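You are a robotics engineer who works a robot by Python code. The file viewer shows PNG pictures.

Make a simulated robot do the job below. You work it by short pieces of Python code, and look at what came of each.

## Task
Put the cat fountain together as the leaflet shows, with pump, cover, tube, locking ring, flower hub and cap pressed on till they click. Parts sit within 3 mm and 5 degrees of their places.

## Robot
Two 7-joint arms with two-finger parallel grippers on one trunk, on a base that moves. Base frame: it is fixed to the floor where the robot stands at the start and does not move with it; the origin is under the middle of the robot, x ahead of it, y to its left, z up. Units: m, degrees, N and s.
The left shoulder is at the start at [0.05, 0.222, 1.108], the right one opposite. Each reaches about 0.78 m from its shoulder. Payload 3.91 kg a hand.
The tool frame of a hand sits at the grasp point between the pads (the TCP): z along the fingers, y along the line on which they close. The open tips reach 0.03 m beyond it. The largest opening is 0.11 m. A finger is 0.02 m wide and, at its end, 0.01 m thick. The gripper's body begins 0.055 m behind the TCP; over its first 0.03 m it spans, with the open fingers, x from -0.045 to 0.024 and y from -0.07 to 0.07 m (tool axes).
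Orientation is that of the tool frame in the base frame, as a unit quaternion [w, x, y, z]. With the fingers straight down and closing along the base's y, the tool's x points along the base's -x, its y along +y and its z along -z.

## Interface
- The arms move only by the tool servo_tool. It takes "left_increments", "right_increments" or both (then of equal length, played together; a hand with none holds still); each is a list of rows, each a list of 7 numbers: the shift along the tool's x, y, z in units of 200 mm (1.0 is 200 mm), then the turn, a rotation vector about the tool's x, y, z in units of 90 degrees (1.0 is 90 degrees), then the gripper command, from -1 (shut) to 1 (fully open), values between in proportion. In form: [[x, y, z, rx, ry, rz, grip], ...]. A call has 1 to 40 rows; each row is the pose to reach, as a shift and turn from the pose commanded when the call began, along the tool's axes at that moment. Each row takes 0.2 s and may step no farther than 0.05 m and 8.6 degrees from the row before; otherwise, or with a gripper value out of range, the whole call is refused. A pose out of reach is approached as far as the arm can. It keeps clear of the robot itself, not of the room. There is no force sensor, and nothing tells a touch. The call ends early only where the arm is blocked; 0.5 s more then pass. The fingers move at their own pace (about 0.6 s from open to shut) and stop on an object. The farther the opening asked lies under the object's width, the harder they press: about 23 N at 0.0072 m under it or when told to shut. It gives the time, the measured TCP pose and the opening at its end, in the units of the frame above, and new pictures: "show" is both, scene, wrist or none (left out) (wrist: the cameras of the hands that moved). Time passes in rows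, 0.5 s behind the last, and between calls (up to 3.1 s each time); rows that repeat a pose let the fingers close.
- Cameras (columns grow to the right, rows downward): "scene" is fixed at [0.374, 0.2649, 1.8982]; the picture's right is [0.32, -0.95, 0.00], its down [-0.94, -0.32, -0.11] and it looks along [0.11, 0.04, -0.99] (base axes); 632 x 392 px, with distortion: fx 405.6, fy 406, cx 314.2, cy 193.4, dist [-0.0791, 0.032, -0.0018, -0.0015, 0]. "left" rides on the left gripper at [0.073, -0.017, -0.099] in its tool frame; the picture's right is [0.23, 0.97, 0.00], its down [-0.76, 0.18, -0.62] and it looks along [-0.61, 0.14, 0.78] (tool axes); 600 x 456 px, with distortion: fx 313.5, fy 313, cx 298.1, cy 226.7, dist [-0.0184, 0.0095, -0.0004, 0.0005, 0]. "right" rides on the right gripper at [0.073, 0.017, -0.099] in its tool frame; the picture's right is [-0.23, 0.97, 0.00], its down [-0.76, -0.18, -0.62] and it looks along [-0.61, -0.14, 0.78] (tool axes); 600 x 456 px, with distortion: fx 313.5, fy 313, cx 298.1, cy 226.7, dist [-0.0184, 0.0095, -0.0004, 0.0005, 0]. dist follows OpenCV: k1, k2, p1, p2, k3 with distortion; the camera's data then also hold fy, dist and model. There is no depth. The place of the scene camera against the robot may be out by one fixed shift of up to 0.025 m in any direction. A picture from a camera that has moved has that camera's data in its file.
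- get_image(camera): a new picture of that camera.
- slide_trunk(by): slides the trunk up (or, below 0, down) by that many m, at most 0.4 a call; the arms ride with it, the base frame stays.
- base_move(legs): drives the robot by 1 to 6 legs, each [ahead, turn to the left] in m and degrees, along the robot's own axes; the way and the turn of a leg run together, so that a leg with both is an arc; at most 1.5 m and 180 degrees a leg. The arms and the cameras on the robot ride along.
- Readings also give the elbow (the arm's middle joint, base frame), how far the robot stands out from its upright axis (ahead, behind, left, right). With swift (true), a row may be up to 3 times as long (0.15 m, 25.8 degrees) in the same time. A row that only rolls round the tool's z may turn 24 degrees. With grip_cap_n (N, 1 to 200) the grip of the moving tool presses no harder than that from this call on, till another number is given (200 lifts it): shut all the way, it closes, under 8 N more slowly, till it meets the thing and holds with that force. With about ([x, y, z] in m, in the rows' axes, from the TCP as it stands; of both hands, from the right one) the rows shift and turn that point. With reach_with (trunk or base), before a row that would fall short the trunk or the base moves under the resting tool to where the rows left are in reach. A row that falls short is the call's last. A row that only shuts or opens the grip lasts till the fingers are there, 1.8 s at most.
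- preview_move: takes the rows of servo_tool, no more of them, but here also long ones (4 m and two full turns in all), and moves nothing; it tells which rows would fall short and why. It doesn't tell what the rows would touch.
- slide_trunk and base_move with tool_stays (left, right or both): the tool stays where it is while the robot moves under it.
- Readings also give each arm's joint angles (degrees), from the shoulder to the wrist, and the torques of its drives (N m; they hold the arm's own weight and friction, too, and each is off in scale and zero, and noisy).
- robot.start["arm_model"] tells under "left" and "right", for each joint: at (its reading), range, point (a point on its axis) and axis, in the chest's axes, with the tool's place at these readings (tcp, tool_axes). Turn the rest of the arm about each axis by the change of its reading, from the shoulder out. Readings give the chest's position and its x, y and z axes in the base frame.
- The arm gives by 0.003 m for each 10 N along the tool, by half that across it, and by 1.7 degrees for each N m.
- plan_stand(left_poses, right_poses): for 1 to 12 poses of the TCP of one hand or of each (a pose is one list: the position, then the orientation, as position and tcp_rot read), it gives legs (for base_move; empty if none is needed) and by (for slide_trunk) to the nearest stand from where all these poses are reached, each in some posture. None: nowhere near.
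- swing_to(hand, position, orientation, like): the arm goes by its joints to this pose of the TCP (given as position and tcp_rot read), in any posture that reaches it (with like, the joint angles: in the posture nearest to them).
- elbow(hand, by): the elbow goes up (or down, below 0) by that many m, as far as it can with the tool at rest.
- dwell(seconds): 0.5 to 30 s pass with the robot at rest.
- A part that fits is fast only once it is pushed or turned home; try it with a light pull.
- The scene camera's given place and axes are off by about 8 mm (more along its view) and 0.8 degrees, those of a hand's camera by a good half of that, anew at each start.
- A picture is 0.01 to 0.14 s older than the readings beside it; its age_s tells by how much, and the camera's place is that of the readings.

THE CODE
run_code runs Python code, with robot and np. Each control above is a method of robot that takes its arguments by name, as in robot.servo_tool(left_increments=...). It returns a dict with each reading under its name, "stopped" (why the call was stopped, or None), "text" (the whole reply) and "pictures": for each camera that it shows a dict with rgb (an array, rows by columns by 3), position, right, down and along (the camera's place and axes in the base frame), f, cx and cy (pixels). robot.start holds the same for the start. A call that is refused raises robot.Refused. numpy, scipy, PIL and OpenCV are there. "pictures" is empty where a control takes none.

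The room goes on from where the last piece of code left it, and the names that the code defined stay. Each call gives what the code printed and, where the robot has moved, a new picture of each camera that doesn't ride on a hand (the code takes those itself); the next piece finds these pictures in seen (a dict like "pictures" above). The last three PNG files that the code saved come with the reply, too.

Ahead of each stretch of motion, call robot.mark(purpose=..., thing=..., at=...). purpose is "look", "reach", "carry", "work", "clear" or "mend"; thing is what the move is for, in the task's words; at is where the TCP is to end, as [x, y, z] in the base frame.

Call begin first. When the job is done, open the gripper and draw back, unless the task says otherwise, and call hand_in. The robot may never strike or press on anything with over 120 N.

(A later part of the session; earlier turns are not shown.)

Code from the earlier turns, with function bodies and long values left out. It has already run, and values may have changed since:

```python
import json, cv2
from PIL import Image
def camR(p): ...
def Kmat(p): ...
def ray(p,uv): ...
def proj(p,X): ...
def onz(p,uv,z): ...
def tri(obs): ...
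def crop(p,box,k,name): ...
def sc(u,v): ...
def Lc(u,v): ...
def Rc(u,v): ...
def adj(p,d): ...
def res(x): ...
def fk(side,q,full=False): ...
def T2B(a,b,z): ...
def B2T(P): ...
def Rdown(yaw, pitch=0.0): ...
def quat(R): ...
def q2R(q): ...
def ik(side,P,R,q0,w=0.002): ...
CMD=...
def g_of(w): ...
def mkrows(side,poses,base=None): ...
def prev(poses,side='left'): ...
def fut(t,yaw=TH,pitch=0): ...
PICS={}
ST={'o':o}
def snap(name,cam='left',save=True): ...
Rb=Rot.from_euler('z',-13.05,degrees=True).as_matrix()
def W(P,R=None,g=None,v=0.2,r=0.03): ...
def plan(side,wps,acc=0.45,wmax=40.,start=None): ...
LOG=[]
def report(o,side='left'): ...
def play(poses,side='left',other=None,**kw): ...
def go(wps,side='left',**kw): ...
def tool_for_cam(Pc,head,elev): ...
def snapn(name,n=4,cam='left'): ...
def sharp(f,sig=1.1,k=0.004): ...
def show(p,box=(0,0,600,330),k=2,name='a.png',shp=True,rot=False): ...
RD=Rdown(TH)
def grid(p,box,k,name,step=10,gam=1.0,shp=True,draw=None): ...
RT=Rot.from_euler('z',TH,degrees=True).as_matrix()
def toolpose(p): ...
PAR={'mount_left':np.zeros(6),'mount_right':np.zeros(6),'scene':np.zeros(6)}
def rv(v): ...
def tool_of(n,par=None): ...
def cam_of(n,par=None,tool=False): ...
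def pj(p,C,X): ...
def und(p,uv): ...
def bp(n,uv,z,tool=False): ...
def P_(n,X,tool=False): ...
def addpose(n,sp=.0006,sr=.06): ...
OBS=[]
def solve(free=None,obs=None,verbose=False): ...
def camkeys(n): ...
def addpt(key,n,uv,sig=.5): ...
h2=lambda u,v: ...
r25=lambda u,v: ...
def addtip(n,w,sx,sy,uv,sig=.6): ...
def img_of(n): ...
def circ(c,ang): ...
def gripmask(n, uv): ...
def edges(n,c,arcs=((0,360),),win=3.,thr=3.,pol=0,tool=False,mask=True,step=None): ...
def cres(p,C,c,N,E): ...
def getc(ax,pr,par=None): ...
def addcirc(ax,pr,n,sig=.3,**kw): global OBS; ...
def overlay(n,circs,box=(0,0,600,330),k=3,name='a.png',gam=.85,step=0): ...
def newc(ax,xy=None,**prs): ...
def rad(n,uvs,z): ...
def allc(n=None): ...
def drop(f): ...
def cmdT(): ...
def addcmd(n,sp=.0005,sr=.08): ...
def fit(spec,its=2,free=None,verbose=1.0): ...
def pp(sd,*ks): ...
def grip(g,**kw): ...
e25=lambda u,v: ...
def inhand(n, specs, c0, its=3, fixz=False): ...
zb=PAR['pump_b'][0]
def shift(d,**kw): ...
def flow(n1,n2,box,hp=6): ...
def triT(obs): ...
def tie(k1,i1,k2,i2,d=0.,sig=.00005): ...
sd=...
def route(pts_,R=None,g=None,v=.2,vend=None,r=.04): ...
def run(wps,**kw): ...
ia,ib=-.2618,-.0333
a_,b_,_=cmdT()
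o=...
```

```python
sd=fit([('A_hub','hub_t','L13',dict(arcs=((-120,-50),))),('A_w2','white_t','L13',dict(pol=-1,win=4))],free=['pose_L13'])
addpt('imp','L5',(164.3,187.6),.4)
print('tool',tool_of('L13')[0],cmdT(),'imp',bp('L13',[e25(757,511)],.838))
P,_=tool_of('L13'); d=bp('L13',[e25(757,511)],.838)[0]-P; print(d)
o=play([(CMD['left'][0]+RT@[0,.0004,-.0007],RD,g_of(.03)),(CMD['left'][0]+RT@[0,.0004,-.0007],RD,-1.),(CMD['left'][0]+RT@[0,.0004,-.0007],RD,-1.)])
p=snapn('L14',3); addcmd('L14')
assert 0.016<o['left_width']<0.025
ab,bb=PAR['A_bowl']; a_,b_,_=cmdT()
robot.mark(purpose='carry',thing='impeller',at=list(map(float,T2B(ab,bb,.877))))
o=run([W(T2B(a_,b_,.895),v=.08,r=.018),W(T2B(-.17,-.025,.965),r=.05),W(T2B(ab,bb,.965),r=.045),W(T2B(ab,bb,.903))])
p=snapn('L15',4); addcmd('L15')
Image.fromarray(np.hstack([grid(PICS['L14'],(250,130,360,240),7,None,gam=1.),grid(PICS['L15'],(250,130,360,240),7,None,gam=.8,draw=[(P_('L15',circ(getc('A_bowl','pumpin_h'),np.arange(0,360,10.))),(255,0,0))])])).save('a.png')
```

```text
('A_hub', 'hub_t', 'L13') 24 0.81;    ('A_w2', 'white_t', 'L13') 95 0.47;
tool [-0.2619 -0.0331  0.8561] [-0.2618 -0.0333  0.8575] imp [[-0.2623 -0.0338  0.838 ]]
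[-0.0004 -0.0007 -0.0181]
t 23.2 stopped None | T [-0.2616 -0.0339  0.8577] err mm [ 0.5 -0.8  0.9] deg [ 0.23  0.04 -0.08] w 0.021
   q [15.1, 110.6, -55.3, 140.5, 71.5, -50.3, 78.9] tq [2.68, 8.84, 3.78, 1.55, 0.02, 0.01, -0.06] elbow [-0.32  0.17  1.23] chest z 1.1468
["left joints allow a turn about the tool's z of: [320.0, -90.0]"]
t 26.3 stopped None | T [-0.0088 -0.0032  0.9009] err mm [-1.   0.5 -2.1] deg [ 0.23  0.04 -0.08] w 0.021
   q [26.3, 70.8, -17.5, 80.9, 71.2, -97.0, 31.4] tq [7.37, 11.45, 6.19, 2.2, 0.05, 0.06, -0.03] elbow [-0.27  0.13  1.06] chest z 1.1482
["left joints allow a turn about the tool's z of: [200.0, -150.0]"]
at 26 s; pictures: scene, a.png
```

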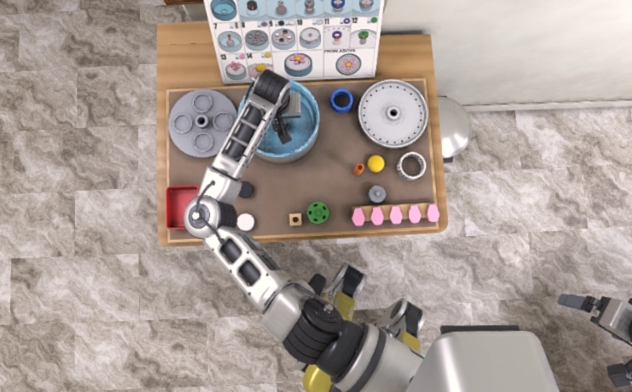

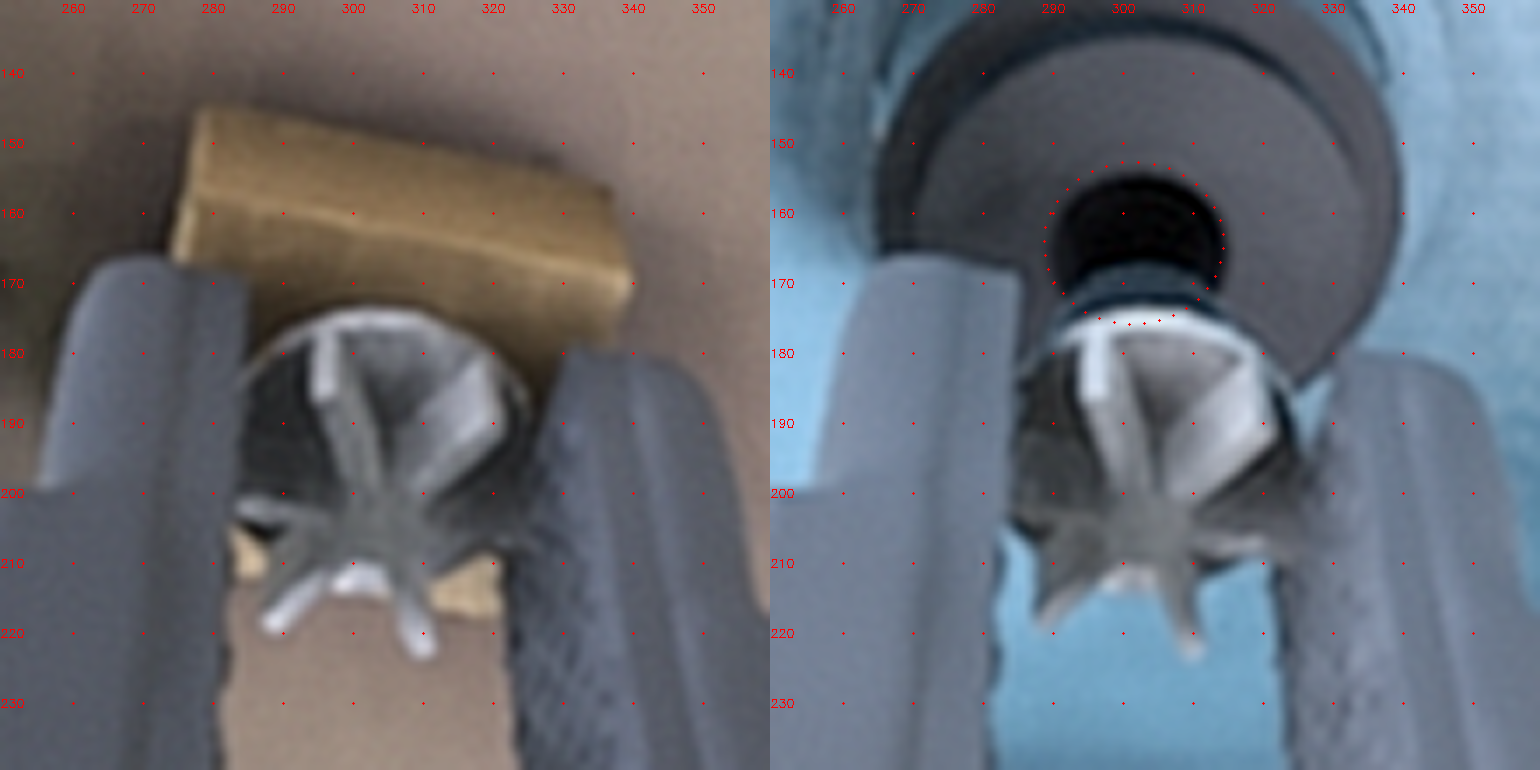

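```python
PAR['pumpin_s']=np.array([.8383,.0216])
sd=fit([('A_bowl','pumpin_h','L15',dict(arcs=((95,275),),mask=False)),('A_bowl','pumpin_s','L12',dict(arcs=((45,95),(270,320)),pol=1)),('A_bowl','pumpin_s','L15',dict(arcs=((60,95),(270,290)),pol=1,mask=False)),('A_bowl','bowl_ro','L15',dict(arcs=((50,150),(215,310)),win=5,pol=-1))])
pp(sd,'A_bowl','pumpin_h','pumpin_s','pose_L15')
P,_=tool_of('L15'); print('tool',P,cmdT())
top=bp('L15',[(304.2,205.)],P[2]-.0181)[0]; print('top',top,top-P)
for h in (-.040,-.042,-.044,-.046): print(h,rad('L15',[(292.3,172),(297,168),(303,166.7),(309,168),(314,173)],P[2]+h)-np.r_[P,0])
for h in (-.027,-.029,-.031): print(h,rad('L15',[(285.5,182.5),(293,175.5),(303,173.3),(314,176),(323.5,185)],P[2]+h)-np.r_[P,0])
```

```text
('A_bowl', 'pumpin_h', 'L15') 16 0.34;    ('A_bowl', 'pumpin_s', 'L12') 26 0.48;    ('A_bowl', 'pumpin_s', 'L15') 15 0.57;    ('A_bowl', 'bowl_ro', 'L15') 47 2.39;
A_bowl [-7.6 -4. ] [0.6 0.3]
pumpin_h [843.7   7.1] [1. 0.]
pumpin_s [837.5  21.7] [1.  0.1]
pose_L15 [-0.8 -0.6  0.6 -0.5 -0.2  0.4] [0.2 0.2 0.2 0.8 0.9 0.9]
tool [-0.0088 -0.0039  0.9019] [-0.008  -0.0041  0.903 ]
top [-0.0088 -0.0038  0.8838] [-0.0001  0.0001 -0.0181]
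-0.04 [-0.0017 -0.0006 -0.04    0.0062]
-0.042 [-0.0006 -0.0004 -0.042   0.0063]
-0.044 [ 0.0005 -0.0001 -0.044   0.0064]
-0.046 [ 0.0016  0.0002 -0.046   0.0065]
-0.027 [-0.0014 -0.0004 -0.027   0.01  ]
-0.029 [-0.0001 -0.0001 -0.029   0.0101]
-0.031 [ 0.0011  0.0002 -0.031   0.0103]
at 26 s; pictures: none, as the robot has not moved
```

```python
hand=np.array([-.0001,0,-.043]); d=np.r_[PAR['A_bowl'],.8452]-(P+hand); print(d)
o=shift(d)
p=snapn('L16',3); addcmd('L16')
sd=fit([('A_bowl','pumpin_s','L16',dict(arcs=((120,240),),pol=0,thr=1.5,mask=False)),('A_bowl','seat_o','L16',dict(arcs=((110,250),),pol=-1,win=2)),('A_bowl','bowl_ro','L16',dict(arcs=((50,150),(215,310)),win=5,pol=-1))],free=['pose_L16'])
P,_=tool_of('L16'); print(P+hand,PAR['A_bowl'])
overlay('L16',[getc('A_bowl',k) for k in ('seat_o','pumpin_h','pumpin_s')],box=(230,100,380,240),k=8,gam=.7);
```

```text
[ 0.0012 -0.0001 -0.0137]
t 27.1 stopped None | T [-0.0075 -0.0025  0.8888] err mm [-1.3  1.3 -0.5] deg [ 0.23  0.04 -0.08] w 0.021
   q [25.6, 69.9, -18.0, 79.8, 70.4, -95.3, 30.8] tq [8.15, 10.76, 5.73, 1.78, -0.03, 0.08, -0.1] elbow [-0.26  0.13  1.06] chest z 1.1482
["left joints allow a turn about the tool's z of: [200.0, -150.0]"]
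    ('A_bowl', 'pumpin_s', 'L16') 32 0.47;    ('A_bowl', 'seat_o', 'L16') 45 1.57;    ('A_bowl', 'bowl_ro', 'L16') 35 1.56;
[-0.0073 -0.0036  0.8458] [-0.0076 -0.004 ]
at 27 s; pictures: scene, a.png
```

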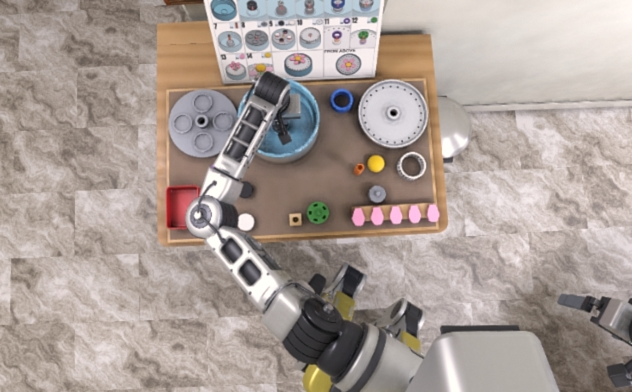

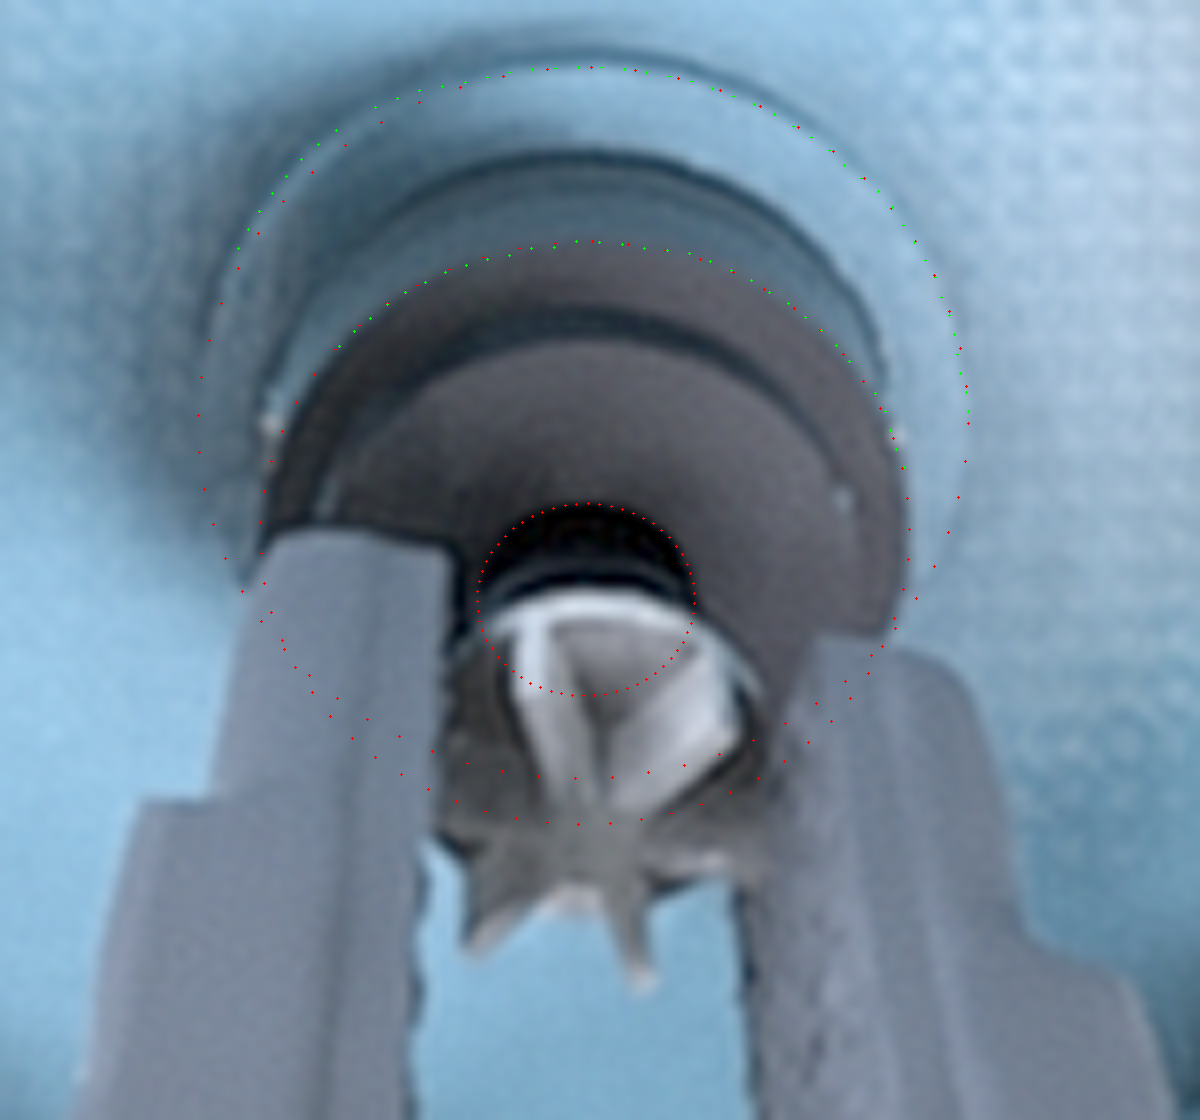

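```python
def down(dxy,dz,v=.025,**kw):
    C_=CMD['left'][0]
    return go([W(C_+RT@np.r_[dxy,-.0006],v=v,r=.0004),W(C_+RT@np.r_[dxy,dz],v=v)],**kw)
o=down([-.0003,-.0004],-.0148)
p=snapn('L17',3); addpose('L17')
sd=fit([('A_bowl','pumpin_s','L17',dict(arcs=((120,240),),pol=0,thr=1.5,mask=False)),('A_bowl','seat_o','L17',dict(arcs=((120,240),),pol=-1,win=2))],free=['pose_L17'])
print(tool_of('L17')[0],'in-hand shift',flow('L16','L17',(288,178,322,222)))
overlay('L17',[getc('A_bowl',k) for k in ('seat_o','pumpin_s')],box=(230,110,380,250),k=7,gam=.7);
```

```text
t 28.2 stopped None | T [-0.0101 -0.0043  0.8846] err mm [-2.9 -0.9 10.1] deg [ 0.31 -0.41  0.03] w 0.021
   q [24.7, 69.7, -17.9, 79.8, 70.2, -94.2, 30.9] tq [2.38, 4.93, 0.92, 0.11, -0.42, 1.08, -0.12] elbow [-0.27  0.13  1.06] chest z 1.1482
["left joints allow a turn about the tool's z of: [200.0, -160.0]"]
    ('A_bowl', 'pumpin_s', 'L17') 33 1.26;    ('A_bowl', 'seat_o', 'L17') 40 1.49;
[-0.0081 -0.0042  0.8837] in-hand shift [0.33 0.65 0.95]
at 28 s; pictures: scene, a.png
```

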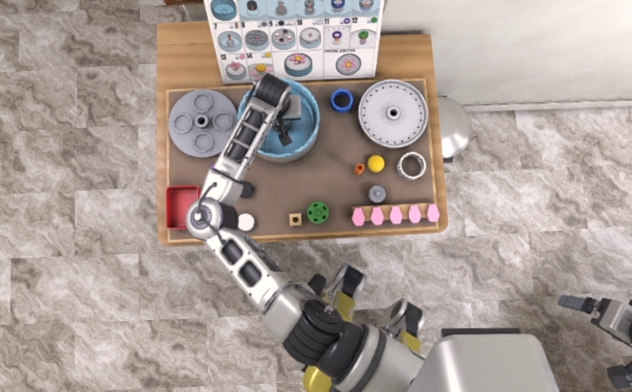

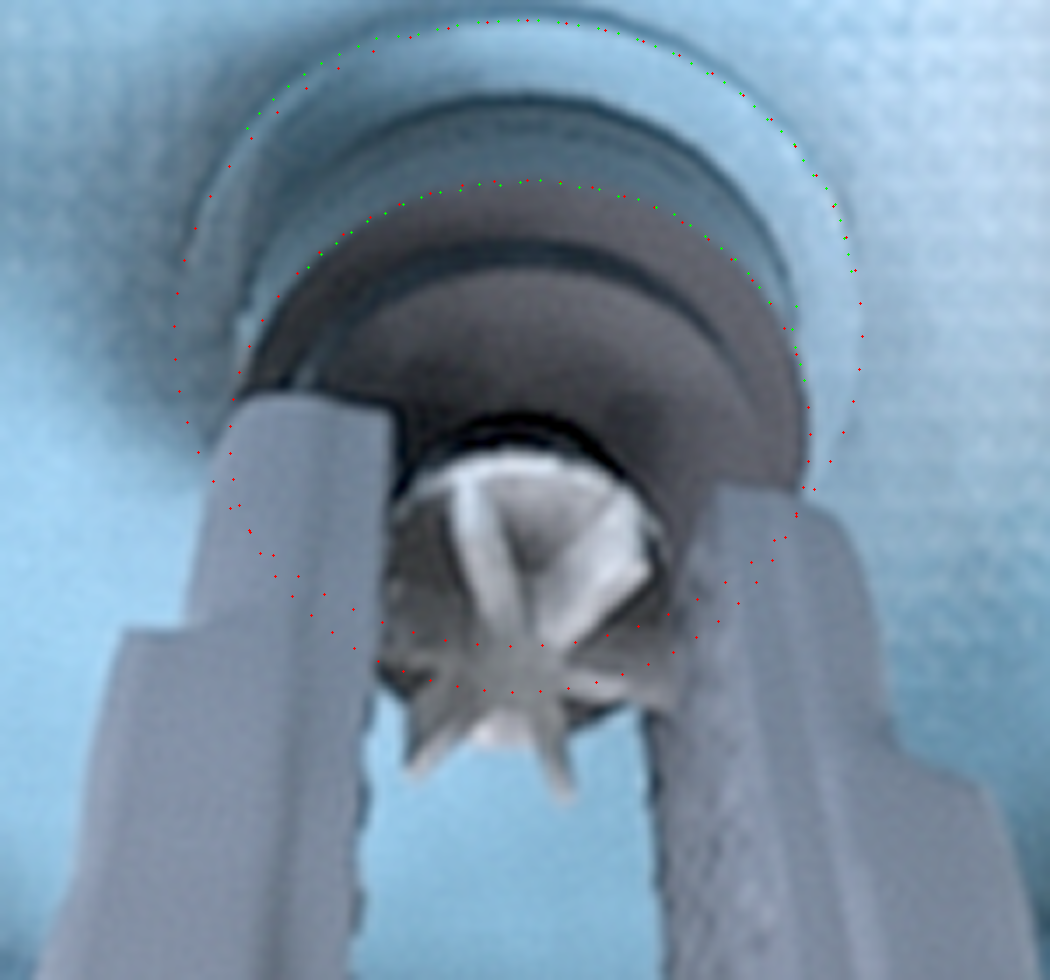

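```python
PAR['ledge_i']=np.array([.866,.086]); PAR['rim_i']=np.array([.8966,.0985])
for n in ('L7','L12','L15','L16','L8'):
    addcirc('A_bowl','ledge_i',n,arcs=((70,140),(225,290)),win=6,thr=1.5)
solve(free=['ledge_i'])
sd=fit([('A_bowl','ledge_i',n,dict(arcs=((70,140),(225,290)),win=3,thr=1.5)) for n in ('L7','L12','L15','L16','L8','L17')]+[('A_bowl','bowl_ro','L17',dict(arcs=((50,150),(215,310)),win=5,pol=-1))])
pp(sd,'ledge_i','A_bowl','pumpin_h','bowl_ro')
for n in ('L15','L16','L17'): print(n,tool_of(n)[0],np.degrees(cv2.Rodrigues(tool_of(n)[1]@np.diag([-1.,1,-1]))[0].ravel()),toolpose(PICS[n])[0],fk('left',PICS[n]['q'])[0])
Image.fromarray(np.hstack([grid(PICS[n],(280,150,330,200),10,None,gam=.5,step=10) for n in ('L15','L16','L17')])).save('a.png')
overlay('L17',[getc('A_bowl',k) for k in ('seat_o','pumpin_s','ledge_i','bowl_ro')],k=2.5,name='b.png');
```

```text
('A_bowl', 'ledge_i', 'L7') 45 0.74;    ('A_bowl', 'ledge_i', 'L12') 43 0.94;    ('A_bowl', 'ledge_i', 'L15') 46 0.81;    ('A_bowl', 'ledge_i', 'L16') 46 0.45;    ('A_bowl', 'ledge_i', 'L8') 44 0.49;    ('A_bowl', 'ledge_i', 'L17') 46 0.6;    ('A_bowl', 'bowl_ro', 'L17') 25 0.69;
ledge_i [863.6  86.9] [0.9 0.2]
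A_bowl [-7.4 -3.7] [0.5 0.2]
pumpin_h [843.4   7.1] [0.9 0. ]
bowl_ro [896.  101.6] [0.9 0.2]
L15 [-0.0086 -0.0037  0.9018] [ 0.1237  0.0733 -0.0548] [-0.008  -0.0033  0.9014] [ 0.3978  0.5355 -0.2464]
L16 [-0.007  -0.0034  0.8887] [ 0.1318  0.0488 -0.028 ] [-0.0071 -0.0029  0.8886] [ 0.3995  0.5366 -0.2594]
L17 [-0.0084 -0.0043  0.8849] [-0.0277 -0.4302  0.1038] [-0.0087 -0.0042  0.8843] [ 0.3997  0.5363 -0.2654]
at 28 s; pictures: a.png, b.png
```

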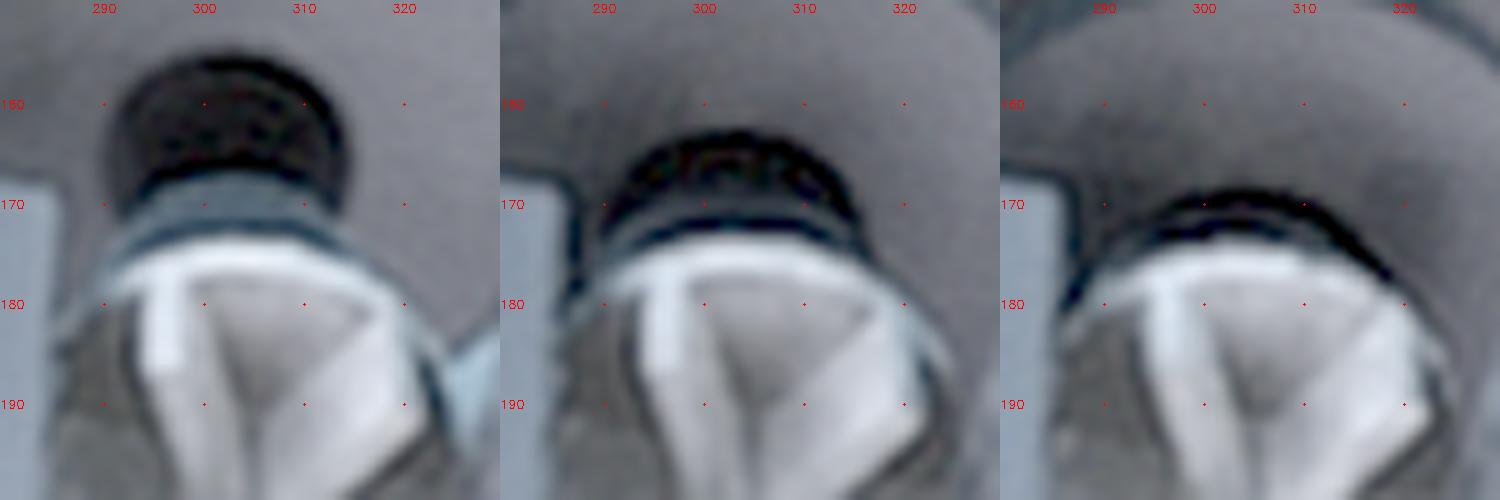

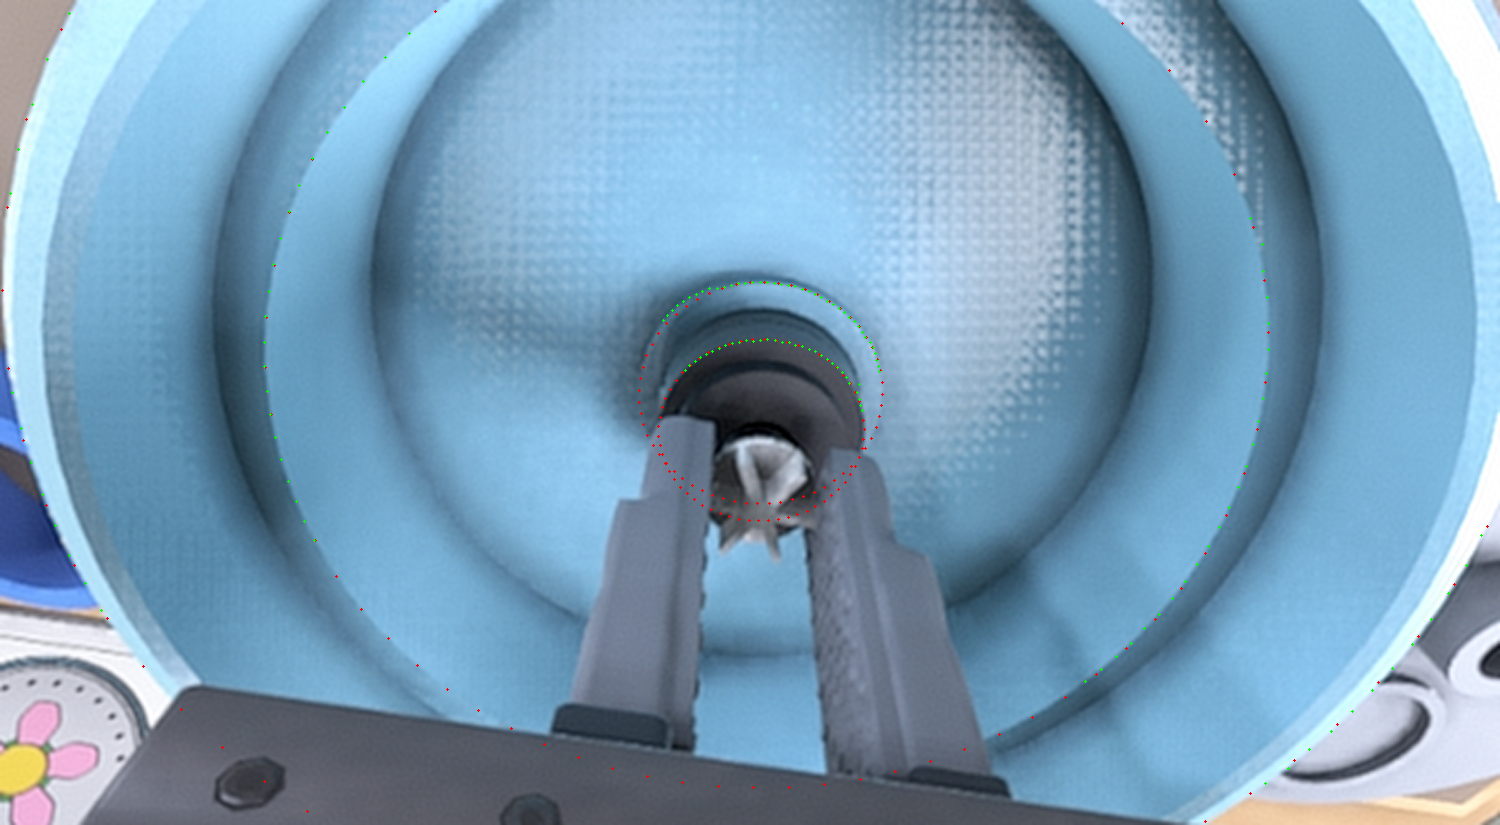

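```python
robot.mark(purpose='mend',thing='impeller',at=list(map(float,T2B(-.0068,-.0033,.875))))
C_=CMD['left'][0]
o=go([W(C_+RT@[0,0,.0125],v=.05,r=.001),W(C_+RT@[.0006,.0005,.0135],v=.03)])
p=snapn('L18',4); addcmd('L18')
def BOWL(n): return [('A_bowl','ledge_i',n,dict(arcs=((70,140),(225,290)),win=3,thr=1.5)),('A_bowl','bowl_ro',n,dict(arcs=((50,150),(215,310)),win=4,pol=-1))]
sd=fit(BOWL('L18')+[('A_bowl','pumpin_s','L18',dict(arcs=((120,240),),pol=0,thr=1.5,mask=False)),('A_bowl','pumpin_h','L18',dict(arcs=((125,240),),pol=1,mask=False)),('A_bowl','pumpin_h','L16',dict(arcs=((125,240),),pol=1,mask=False))])
P,R_=tool_of('L18'); print(P,PAR['A_bowl'],PAR['pumpin_h'],tool_of('L16')[0],'in-hand shift',flow('L16','L18',(288,178,322,222)))
hand=np.array([-.0006,-.0004,-.042])
Image.fromarray(np.hstack([grid(PICS[n],(280,150,330,225),10,None,gam=.5,step=10,draw=[(P_(n,circ(np.r_[tool_of(n)[0]+hand,.0063],np.arange(90,271,15.))),(255,255,0))]) for n in ('L15','L16','L18')])).save('a.png')
```

```text
t 29.2 stopped None | T [-0.0078 -0.0042  0.8869] err mm [-1.1 -0.5 -1.1] deg [ 0.13 -0.09 -0.08] w 0.021
   q [25.5, 69.8, -18.0, 79.7, 70.3, -95.2, 30.8] tq [7.14, 11.46, 6.21, 1.9, 0.1, 0.01, -0.08] elbow [-0.26  0.13  1.06] chest z 1.1483
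["left joints allow a turn about the tool's z of: [200.0, -150.0]"]
    ('A_bowl', 'ledge_i', 'L18') 46 0.34;    ('A_bowl', 'bowl_ro', 'L18') 32 1.79;    ('A_bowl', 'pumpin_s', 'L18') 33 0.56;    ('A_bowl', 'pumpin_h', 'L18') 11 0.46;    ('A_bowl', 'pumpin_h', 'L16') 11 0.54;
[-0.0068 -0.0035  0.8878] [-0.0074 -0.0037] [0.8432 0.0071] [-0.007  -0.0035  0.8887] in-hand shift [0.34 0.71 0.95]
at 29 s; pictures: scene, a.png
```

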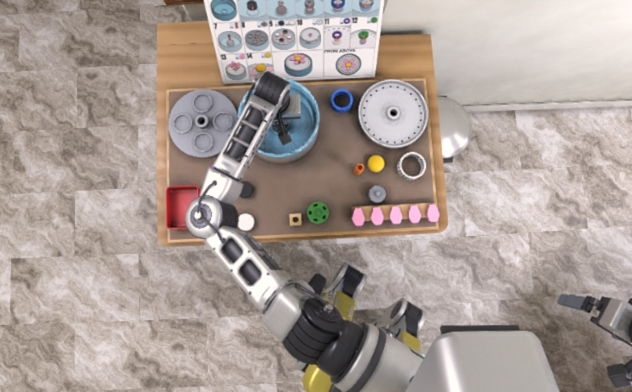

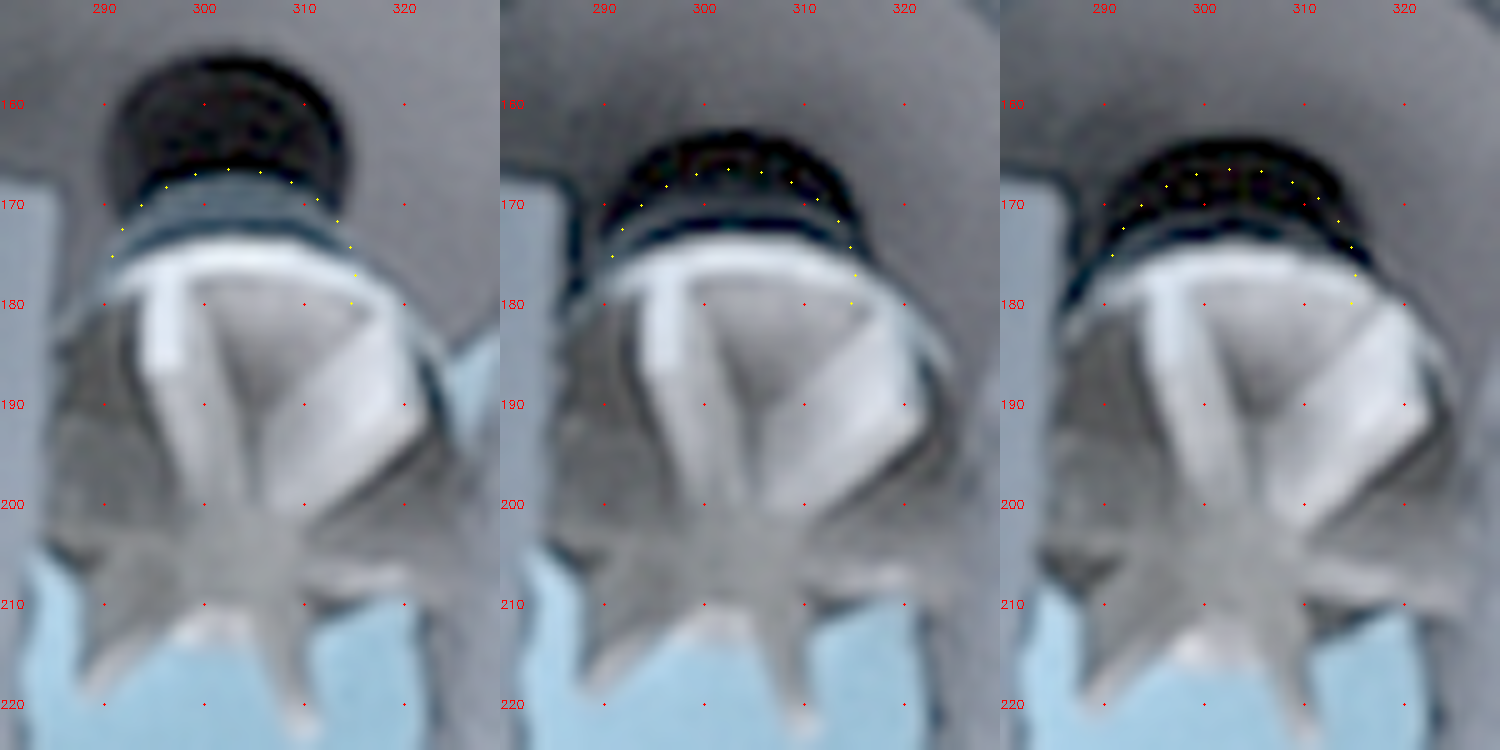

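```python
o=shift([0,0,-.007],v=.025)
p=snapn('L19',3); addpose('L19')
sd=fit(BOWL('L19')+[('A_bowl','pumpin_s','L19',dict(arcs=((120,240),),pol=0,thr=1.5,mask=False))],free=['pose_L19'])
print(tool_of('L19')[0],cmdT(),'in-hand shift',flow('L18','L19',(288,178,322,222)))
Image.fromarray(np.hstack([grid(PICS[n],(280,150,330,225),10,None,gam=.5,step=10) for n in ('L17','L18','L19')])).save('a.png')
```

```text
t 29.9 stopped None | T [-0.0086 -0.0034  0.8865] err mm [-2.2 -0.1  5.5] deg [ 0.27 -0.18  0.03] w 0.021
   q [25.2, 69.6, -18.0, 79.5, 70.0, -94.6, 30.7] tq [4.53, 8.02, 4.09, 1.22, -0.19, 0.44, -0.08] elbow [-0.26  0.13  1.06] chest z 1.1496
["left joints allow a turn about the tool's z of: [200.0, -150.0]"]
    ('A_bowl', 'ledge_i', 'L19') 46 0.47;    ('A_bowl', 'bowl_ro', 'L19') 24 1.0;    ('A_bowl', 'pumpin_s', 'L19') 33 0.31;
[-0.007  -0.0038  0.8852] [-0.0065 -0.0041  0.881 ] in-hand shift [-0.03  0.02  1.  ]
at 30 s; pictures: scene, a.png
```

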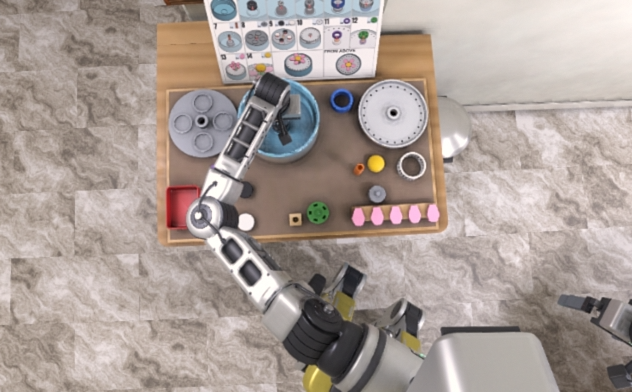

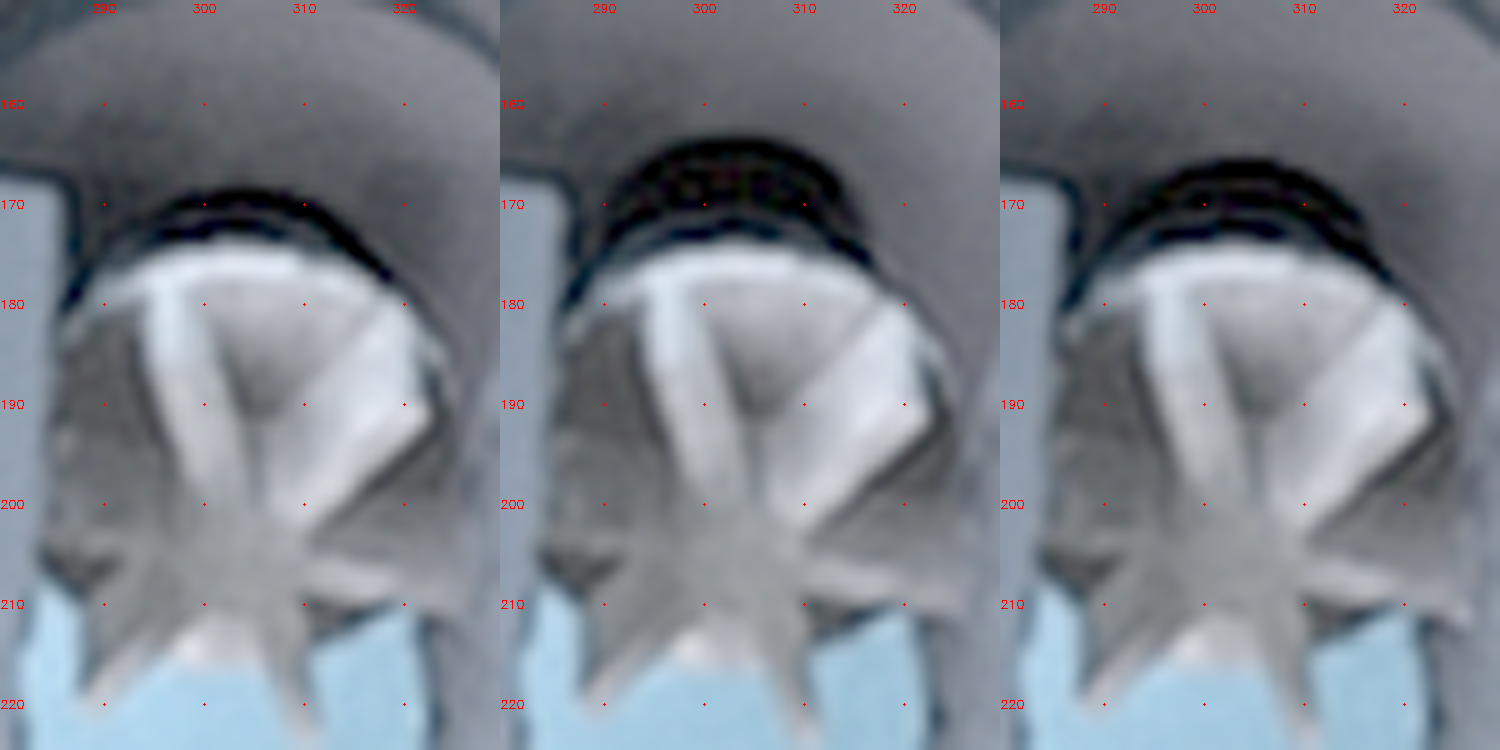

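```python
p=snapn('L19',24)
def boost(n,box,k,lo,hi,sig=0):
    f=img_of(n)
    if sig: f=sharp(f,sig,0.01)
    x0,y0,x1,y1=box; g=np.clip((f[y0:y1,x0:x1]-lo)/(hi-lo),0,1)*255
    im=cv2.resize(g.astype(np.uint8),None,fx=k,fy=k,interpolation=cv2.INTER_CUBIC)
    for u in range((x0//10+1)*10,x1,10):
        cv2.putText(im,str(u),(int((u-x0+.5)*k)-12,12),0,.4,(255,0,0),1)
        for v in range((y0//10+1)*10,y1,10): cv2.circle(im,(int((u-x0+.5)*k),int((v-y0+.5)*k)),1,(255,0,0),-1)
    for v in range((y0//10+1)*10,y1,10): cv2.putText(im,str(v),(0,int((v-y0+.5)*k)+4),0,.4,(255,0,0),1)
    return im
Image.fromarray(np.hstack([boost('L4',(281,139,321,179),10,0,45),boost('L5',(284,190,324,230),10,0,45),boost('L12',(284,146,324,186),10,0,45),boost('L9',(284,190,324,230),10,0,45)])).save('a.png')
Image.fromarray(np.hstack([boost('L15',(280,150,328,190),16,0,120,.9),boost('L19',(280,150,328,190),16,0,90,.9)])).save('b.png')
```

```text
at 30 s; pictures: a.png, b.png
```

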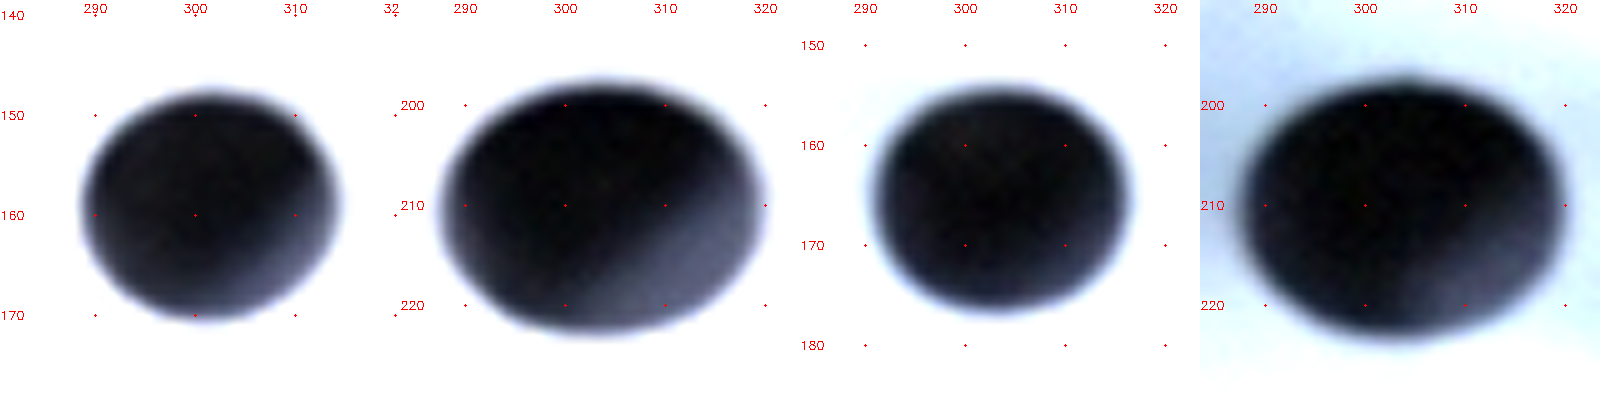

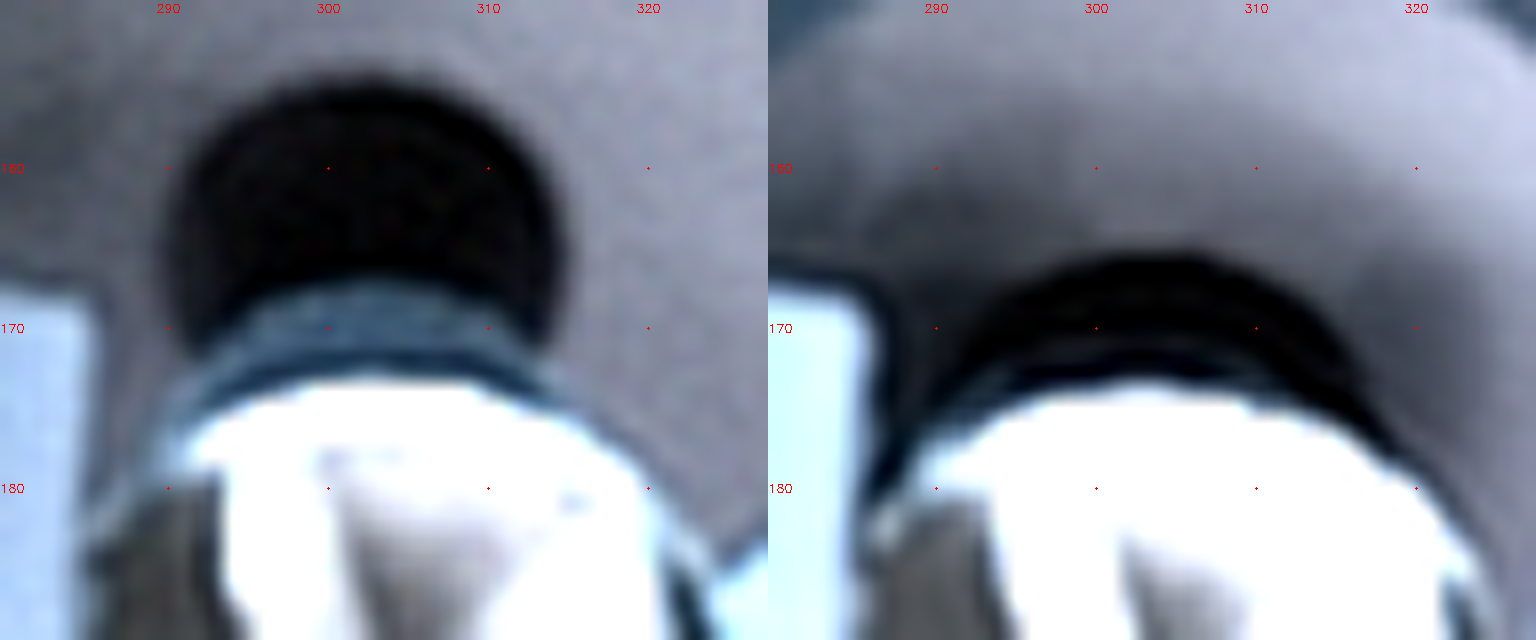

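```python
C_=CMD['left'][0]
o=play([(C_+RT@np.array(d),RD,-1.) for d in ([0,0,.003],[-.0002,.0001,.0055],[-.0006,.0003,.0058],[-.0006,.0003,.004],[-.0006,.0003,.0022])])
p=snapn('L20',8); addpose('L20')
sd=fit(BOWL('L20')+[('A_bowl','pumpin_s','L20',dict(arcs=((120,240),),pol=0,thr=1.5,mask=False))],free=['pose_L20'])
print(tool_of('L20')[0],cmdT(),'in-hand shift',flow('L19','L20',(288,178,322,222)))
Image.fromarray(np.hstack([boost('L19',(280,150,328,190),16,0,90,.9),boost('L20',(280,150,328,190),16,0,90,.9)])).save('b.png')
```

```text
t 31.1 stopped None | T [-0.0085 -0.0034  0.8865] err mm [-1.5 -0.2  3.3] deg [ 0.16 -0.2  -0.08] w 0.021
   q [25.3, 69.6, -18.0, 79.5, 70.0, -94.8, 30.7] tq [5.51, 8.91, 4.82, 1.41, -0.11, 0.27, -0.09] elbow [-0.26  0.13  1.06] chest z 1.1495
["left joints allow a turn about the tool's z of: [200.0, -150.0]"]
    ('A_bowl', 'ledge_i', 'L20') 46 0.58;    ('A_bowl', 'bowl_ro', 'L20') 25 1.23;    ('A_bowl', 'pumpin_s', 'L20') 33 1.54;
[-0.0069 -0.0038  0.8852] [-0.0071 -0.0038  0.8832] in-hand shift [-0.01 -0.    1.  ]
at 31 s; pictures: scene, b.png
```

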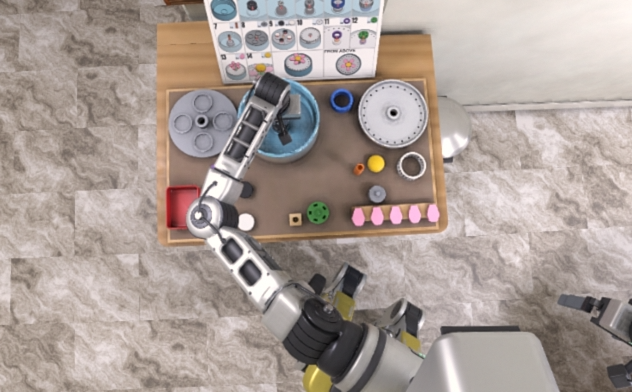

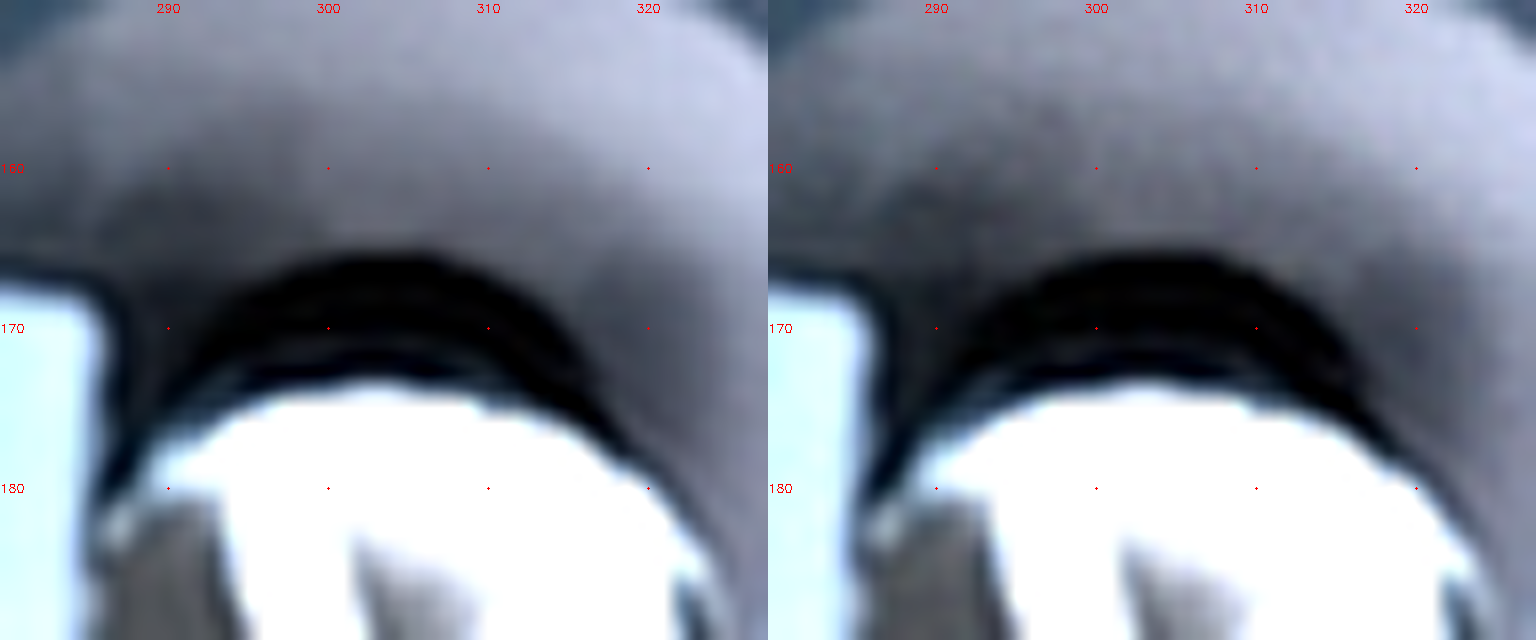

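```python
C_=CMD['left'][0]
o=play([(C_+RT@np.array([-.0014*t,.0013*t,.0009*min(1,2*t)]),RD,-1.) for t in (.25,.5,.75,1.)])
p=snapn('L21',8); addpose('L21')
sd=fit(BOWL('L21')+[('A_bowl','pumpin_s','L21',dict(arcs=((120,240),),pol=0,thr=1.5,mask=False))],free=['pose_L21'])
print(tool_of('L21')[0],cmdT(),'in-hand shift',flow('L20','L21',(288,178,322,222)),'pump',flow('L20','L21',(275,120,335,152)))
Image.fromarray(np.hstack([boost('L20',(280,150,328,190),16,0,90,.9),boost('L21',(280,150,328,190),16,0,90,.9)])).save('b.png')
```

```text
t 32.0 stopped None | T [-0.0089 -0.003   0.8865] err mm [-0.2 -0.6  2.4] deg [ 0.06 -0.34 -0.08] w 0.021
   q [24.6, 70.0, -17.7, 79.9, 70.5, -94.3, 30.8] tq [5.16, 11.07, 4.75, 1.7, -0.11, -0.45, -0.06] elbow [-0.27  0.13  1.06] chest z 1.1488
["left joints allow a turn about the tool's z of: [200.0, -150.0]"]
    ('A_bowl', 'ledge_i', 'L21') 46 0.78;    ('A_bowl', 'bowl_ro', 'L21') 24 0.99;    ('A_bowl', 'pumpin_s', 'L21') 33 1.14;
[-0.0072 -0.0034  0.8852] [-0.0085 -0.0025  0.8841] in-hand shift [-0.05 -0.02  1.  ] pump [-0.79  0.24  0.98]
at 32 s; pictures: scene, b.png
```

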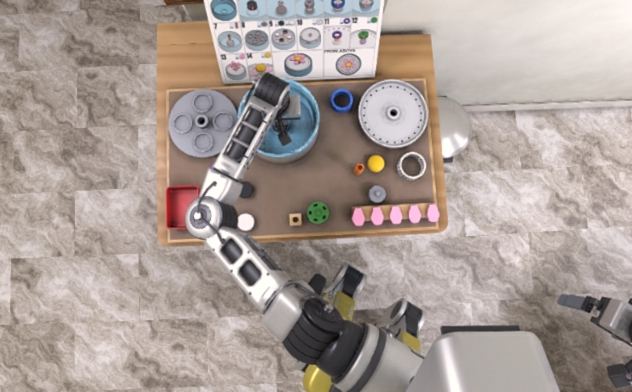

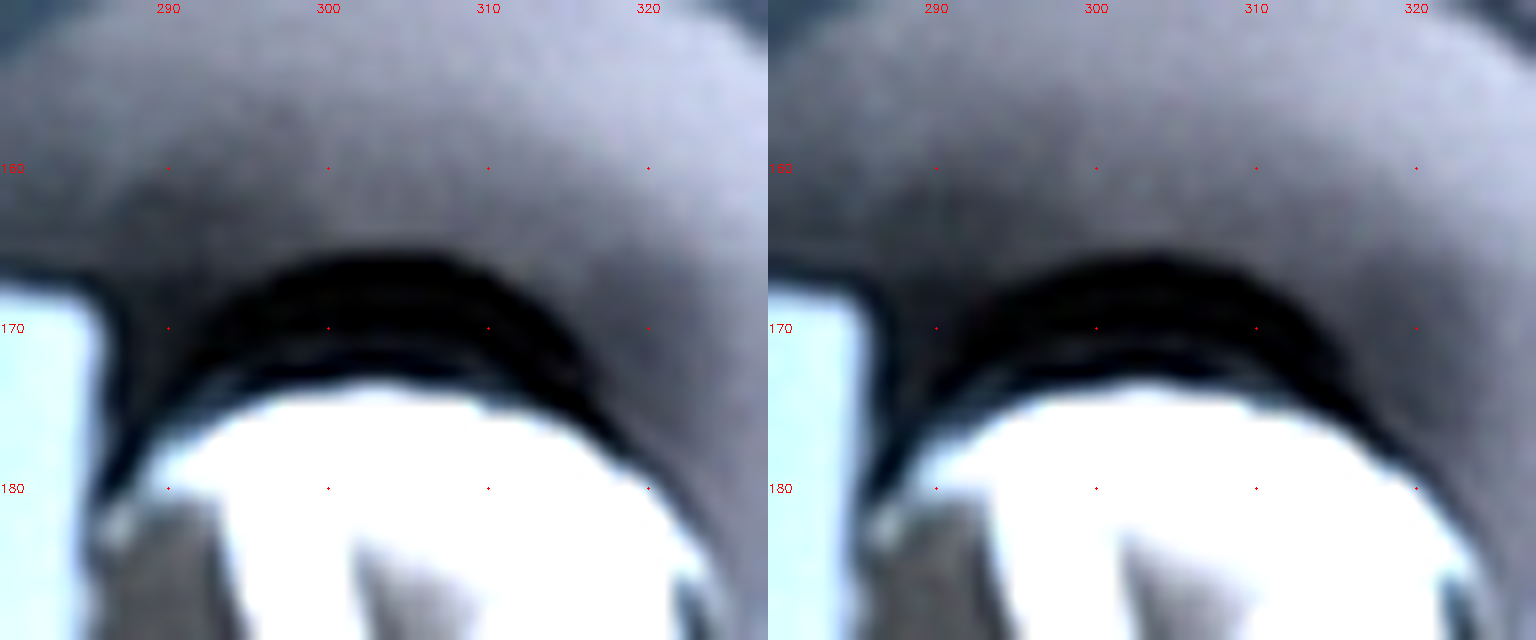

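```python
def jac(q,h=0.04):
    P0,R0_=fk('left',q); X0=P0+R0_[:,2]*h; J=np.zeros((7,6))
    for i in range(7):
        q2=np.array(q,float); q2[i]+=.01; P1,R1=fk('left',q2)
        J[i,:3]=(P1+R1[:,2]*h-X0)/np.radians(.01); J[i,3:]=cv2.Rodrigues(R1@R0_.T)[0].ravel()/np.radians(.01)
    M=RT.T@Rb
    return np.c_[J[:,:3]@M.T,J[:,3:]@M.T]
SG=np.array([.45,.5,.35,.25,.07,.07,.03])
def force(o,tq0,h=.04):
    J=jac(o['left_joint angles'],h)[:,:3]; dt=np.array(o['left_joint torques'])-tq0
    F=np.linalg.lstsq(-J/SG[:,None],dt/SG,rcond=None)[0]; return np.round(F,1),np.round((dt+J@F)/SG,1)
tq0=np.array([7.6,11.1,5.97,1.9,.04,.05,-.07])
for o_,c_ in LOG[-7:]: print(o_['t'],np.round(B2T(c_[0]),4),force(o_,tq0))
```

```text
26.3 [-0.008  -0.0041  0.903 ] (array([ 0. ,  0.1, -0.6]), array([-1. ,  0.5,  0.2,  0.9, -0.1,  0.1,  1.3]))
27.1 [-0.0068 -0.0042  0.8893] (array([-0.3, -0.1,  0.2]), array([ 1.3, -0.7, -0.6, -0.2, -0.2, -0.2, -1. ]))
28.2 [-0.0071 -0.0046  0.8745] (array([-5. ,  0.8, 20.4]), array([ 1.2, -1.3, -0.8,  1.1, -0.7, -0.3, -1.7]))
29.2 [-0.0065 -0.0041  0.888 ] (array([ 0.3,  0. , -0.2]), array([-1.1,  0.7,  0.6, -0.2,  0.3,  0.2, -0.3]))
29.9 [-0.0065 -0.0041  0.881 ] (array([-2. ,  0.2,  9.3]), array([-0.8, -1.2,  1. ,  1.2, -0.6, -0.2, -0.3]))
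31.1 [-0.0071 -0.0038  0.8832] (array([-1.2,  0.1,  6.1]), array([-0.5, -1.1,  1. ,  0.6, -0.4, -0.2, -0.7]))
32.0 [-0.0085 -0.0025  0.8841] (array([ 1.6, -1.6,  3.1]), array([-1.5,  0.7,  0.1,  1.7, -0.3,  0.2,  0.3]))
at 32 s; pictures: none, as the robot has not moved
```

```python
C_=CMD['left'][0]
o=play([(C_+RT@np.array([-.0015*t,-.0013*min(1,2*t),0]),RD,-1.) for t in (.25,.5,.75,1.)])
p=snapn('L22',8); addpose('L22')
sd=fit(BOWL('L22')+[('A_bowl','pumpin_s','L22',dict(arcs=((120,240),),pol=0,thr=1.5,mask=False))],free=['pose_L22'])
print(tool_of('L22')[0],cmdT(),'in-hand shift',flow('L21','L22',(288,178,322,222)),'pump',flow('L21','L22',(275,120,335,152)),force(o,tq0))
Image.fromarray(np.hstack([boost('L21',(280,150,328,190),16,0,90,.9),boost('L22',(280,150,328,190),16,0,90,.9)])).save('b.png')
```

```text
t 33.3 stopped None | T [-0.0111 -0.0031  0.8838] err mm [-1.3  0.3 -0.3] deg [ 0.23  0.04 -0.2 ] w 0.021
   q [24.2, 70.1, -17.7, 80.4, 70.6, -94.4, 31.2] tq [8.0, 10.58, 6.24, 2.11, 0.07, -0.1, -0.09] elbow [-0.27  0.13  1.06] chest z 1.1487
["left joints allow a turn about the tool's z of: [200.0, -150.0]"]
    ('A_bowl', 'ledge_i', 'L22') 46 0.52;    ('A_bowl', 'bowl_ro', 'L22') 24 0.87;    ('A_bowl', 'pumpin_s', 'L22') 33 0.34;
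[-0.0098 -0.0038  0.8835] [-0.01   -0.0038  0.8841] in-hand shift [ 0.03 -0.    1.  ] pump [-0.48  6.76  0.97] (array([ 0.6, -0. , -1. ]), array([ 0.5, -1.5,  0.4,  0.4, -0.5, -0.3, -0.7]))
at 33 s; pictures: scene, b.png
```

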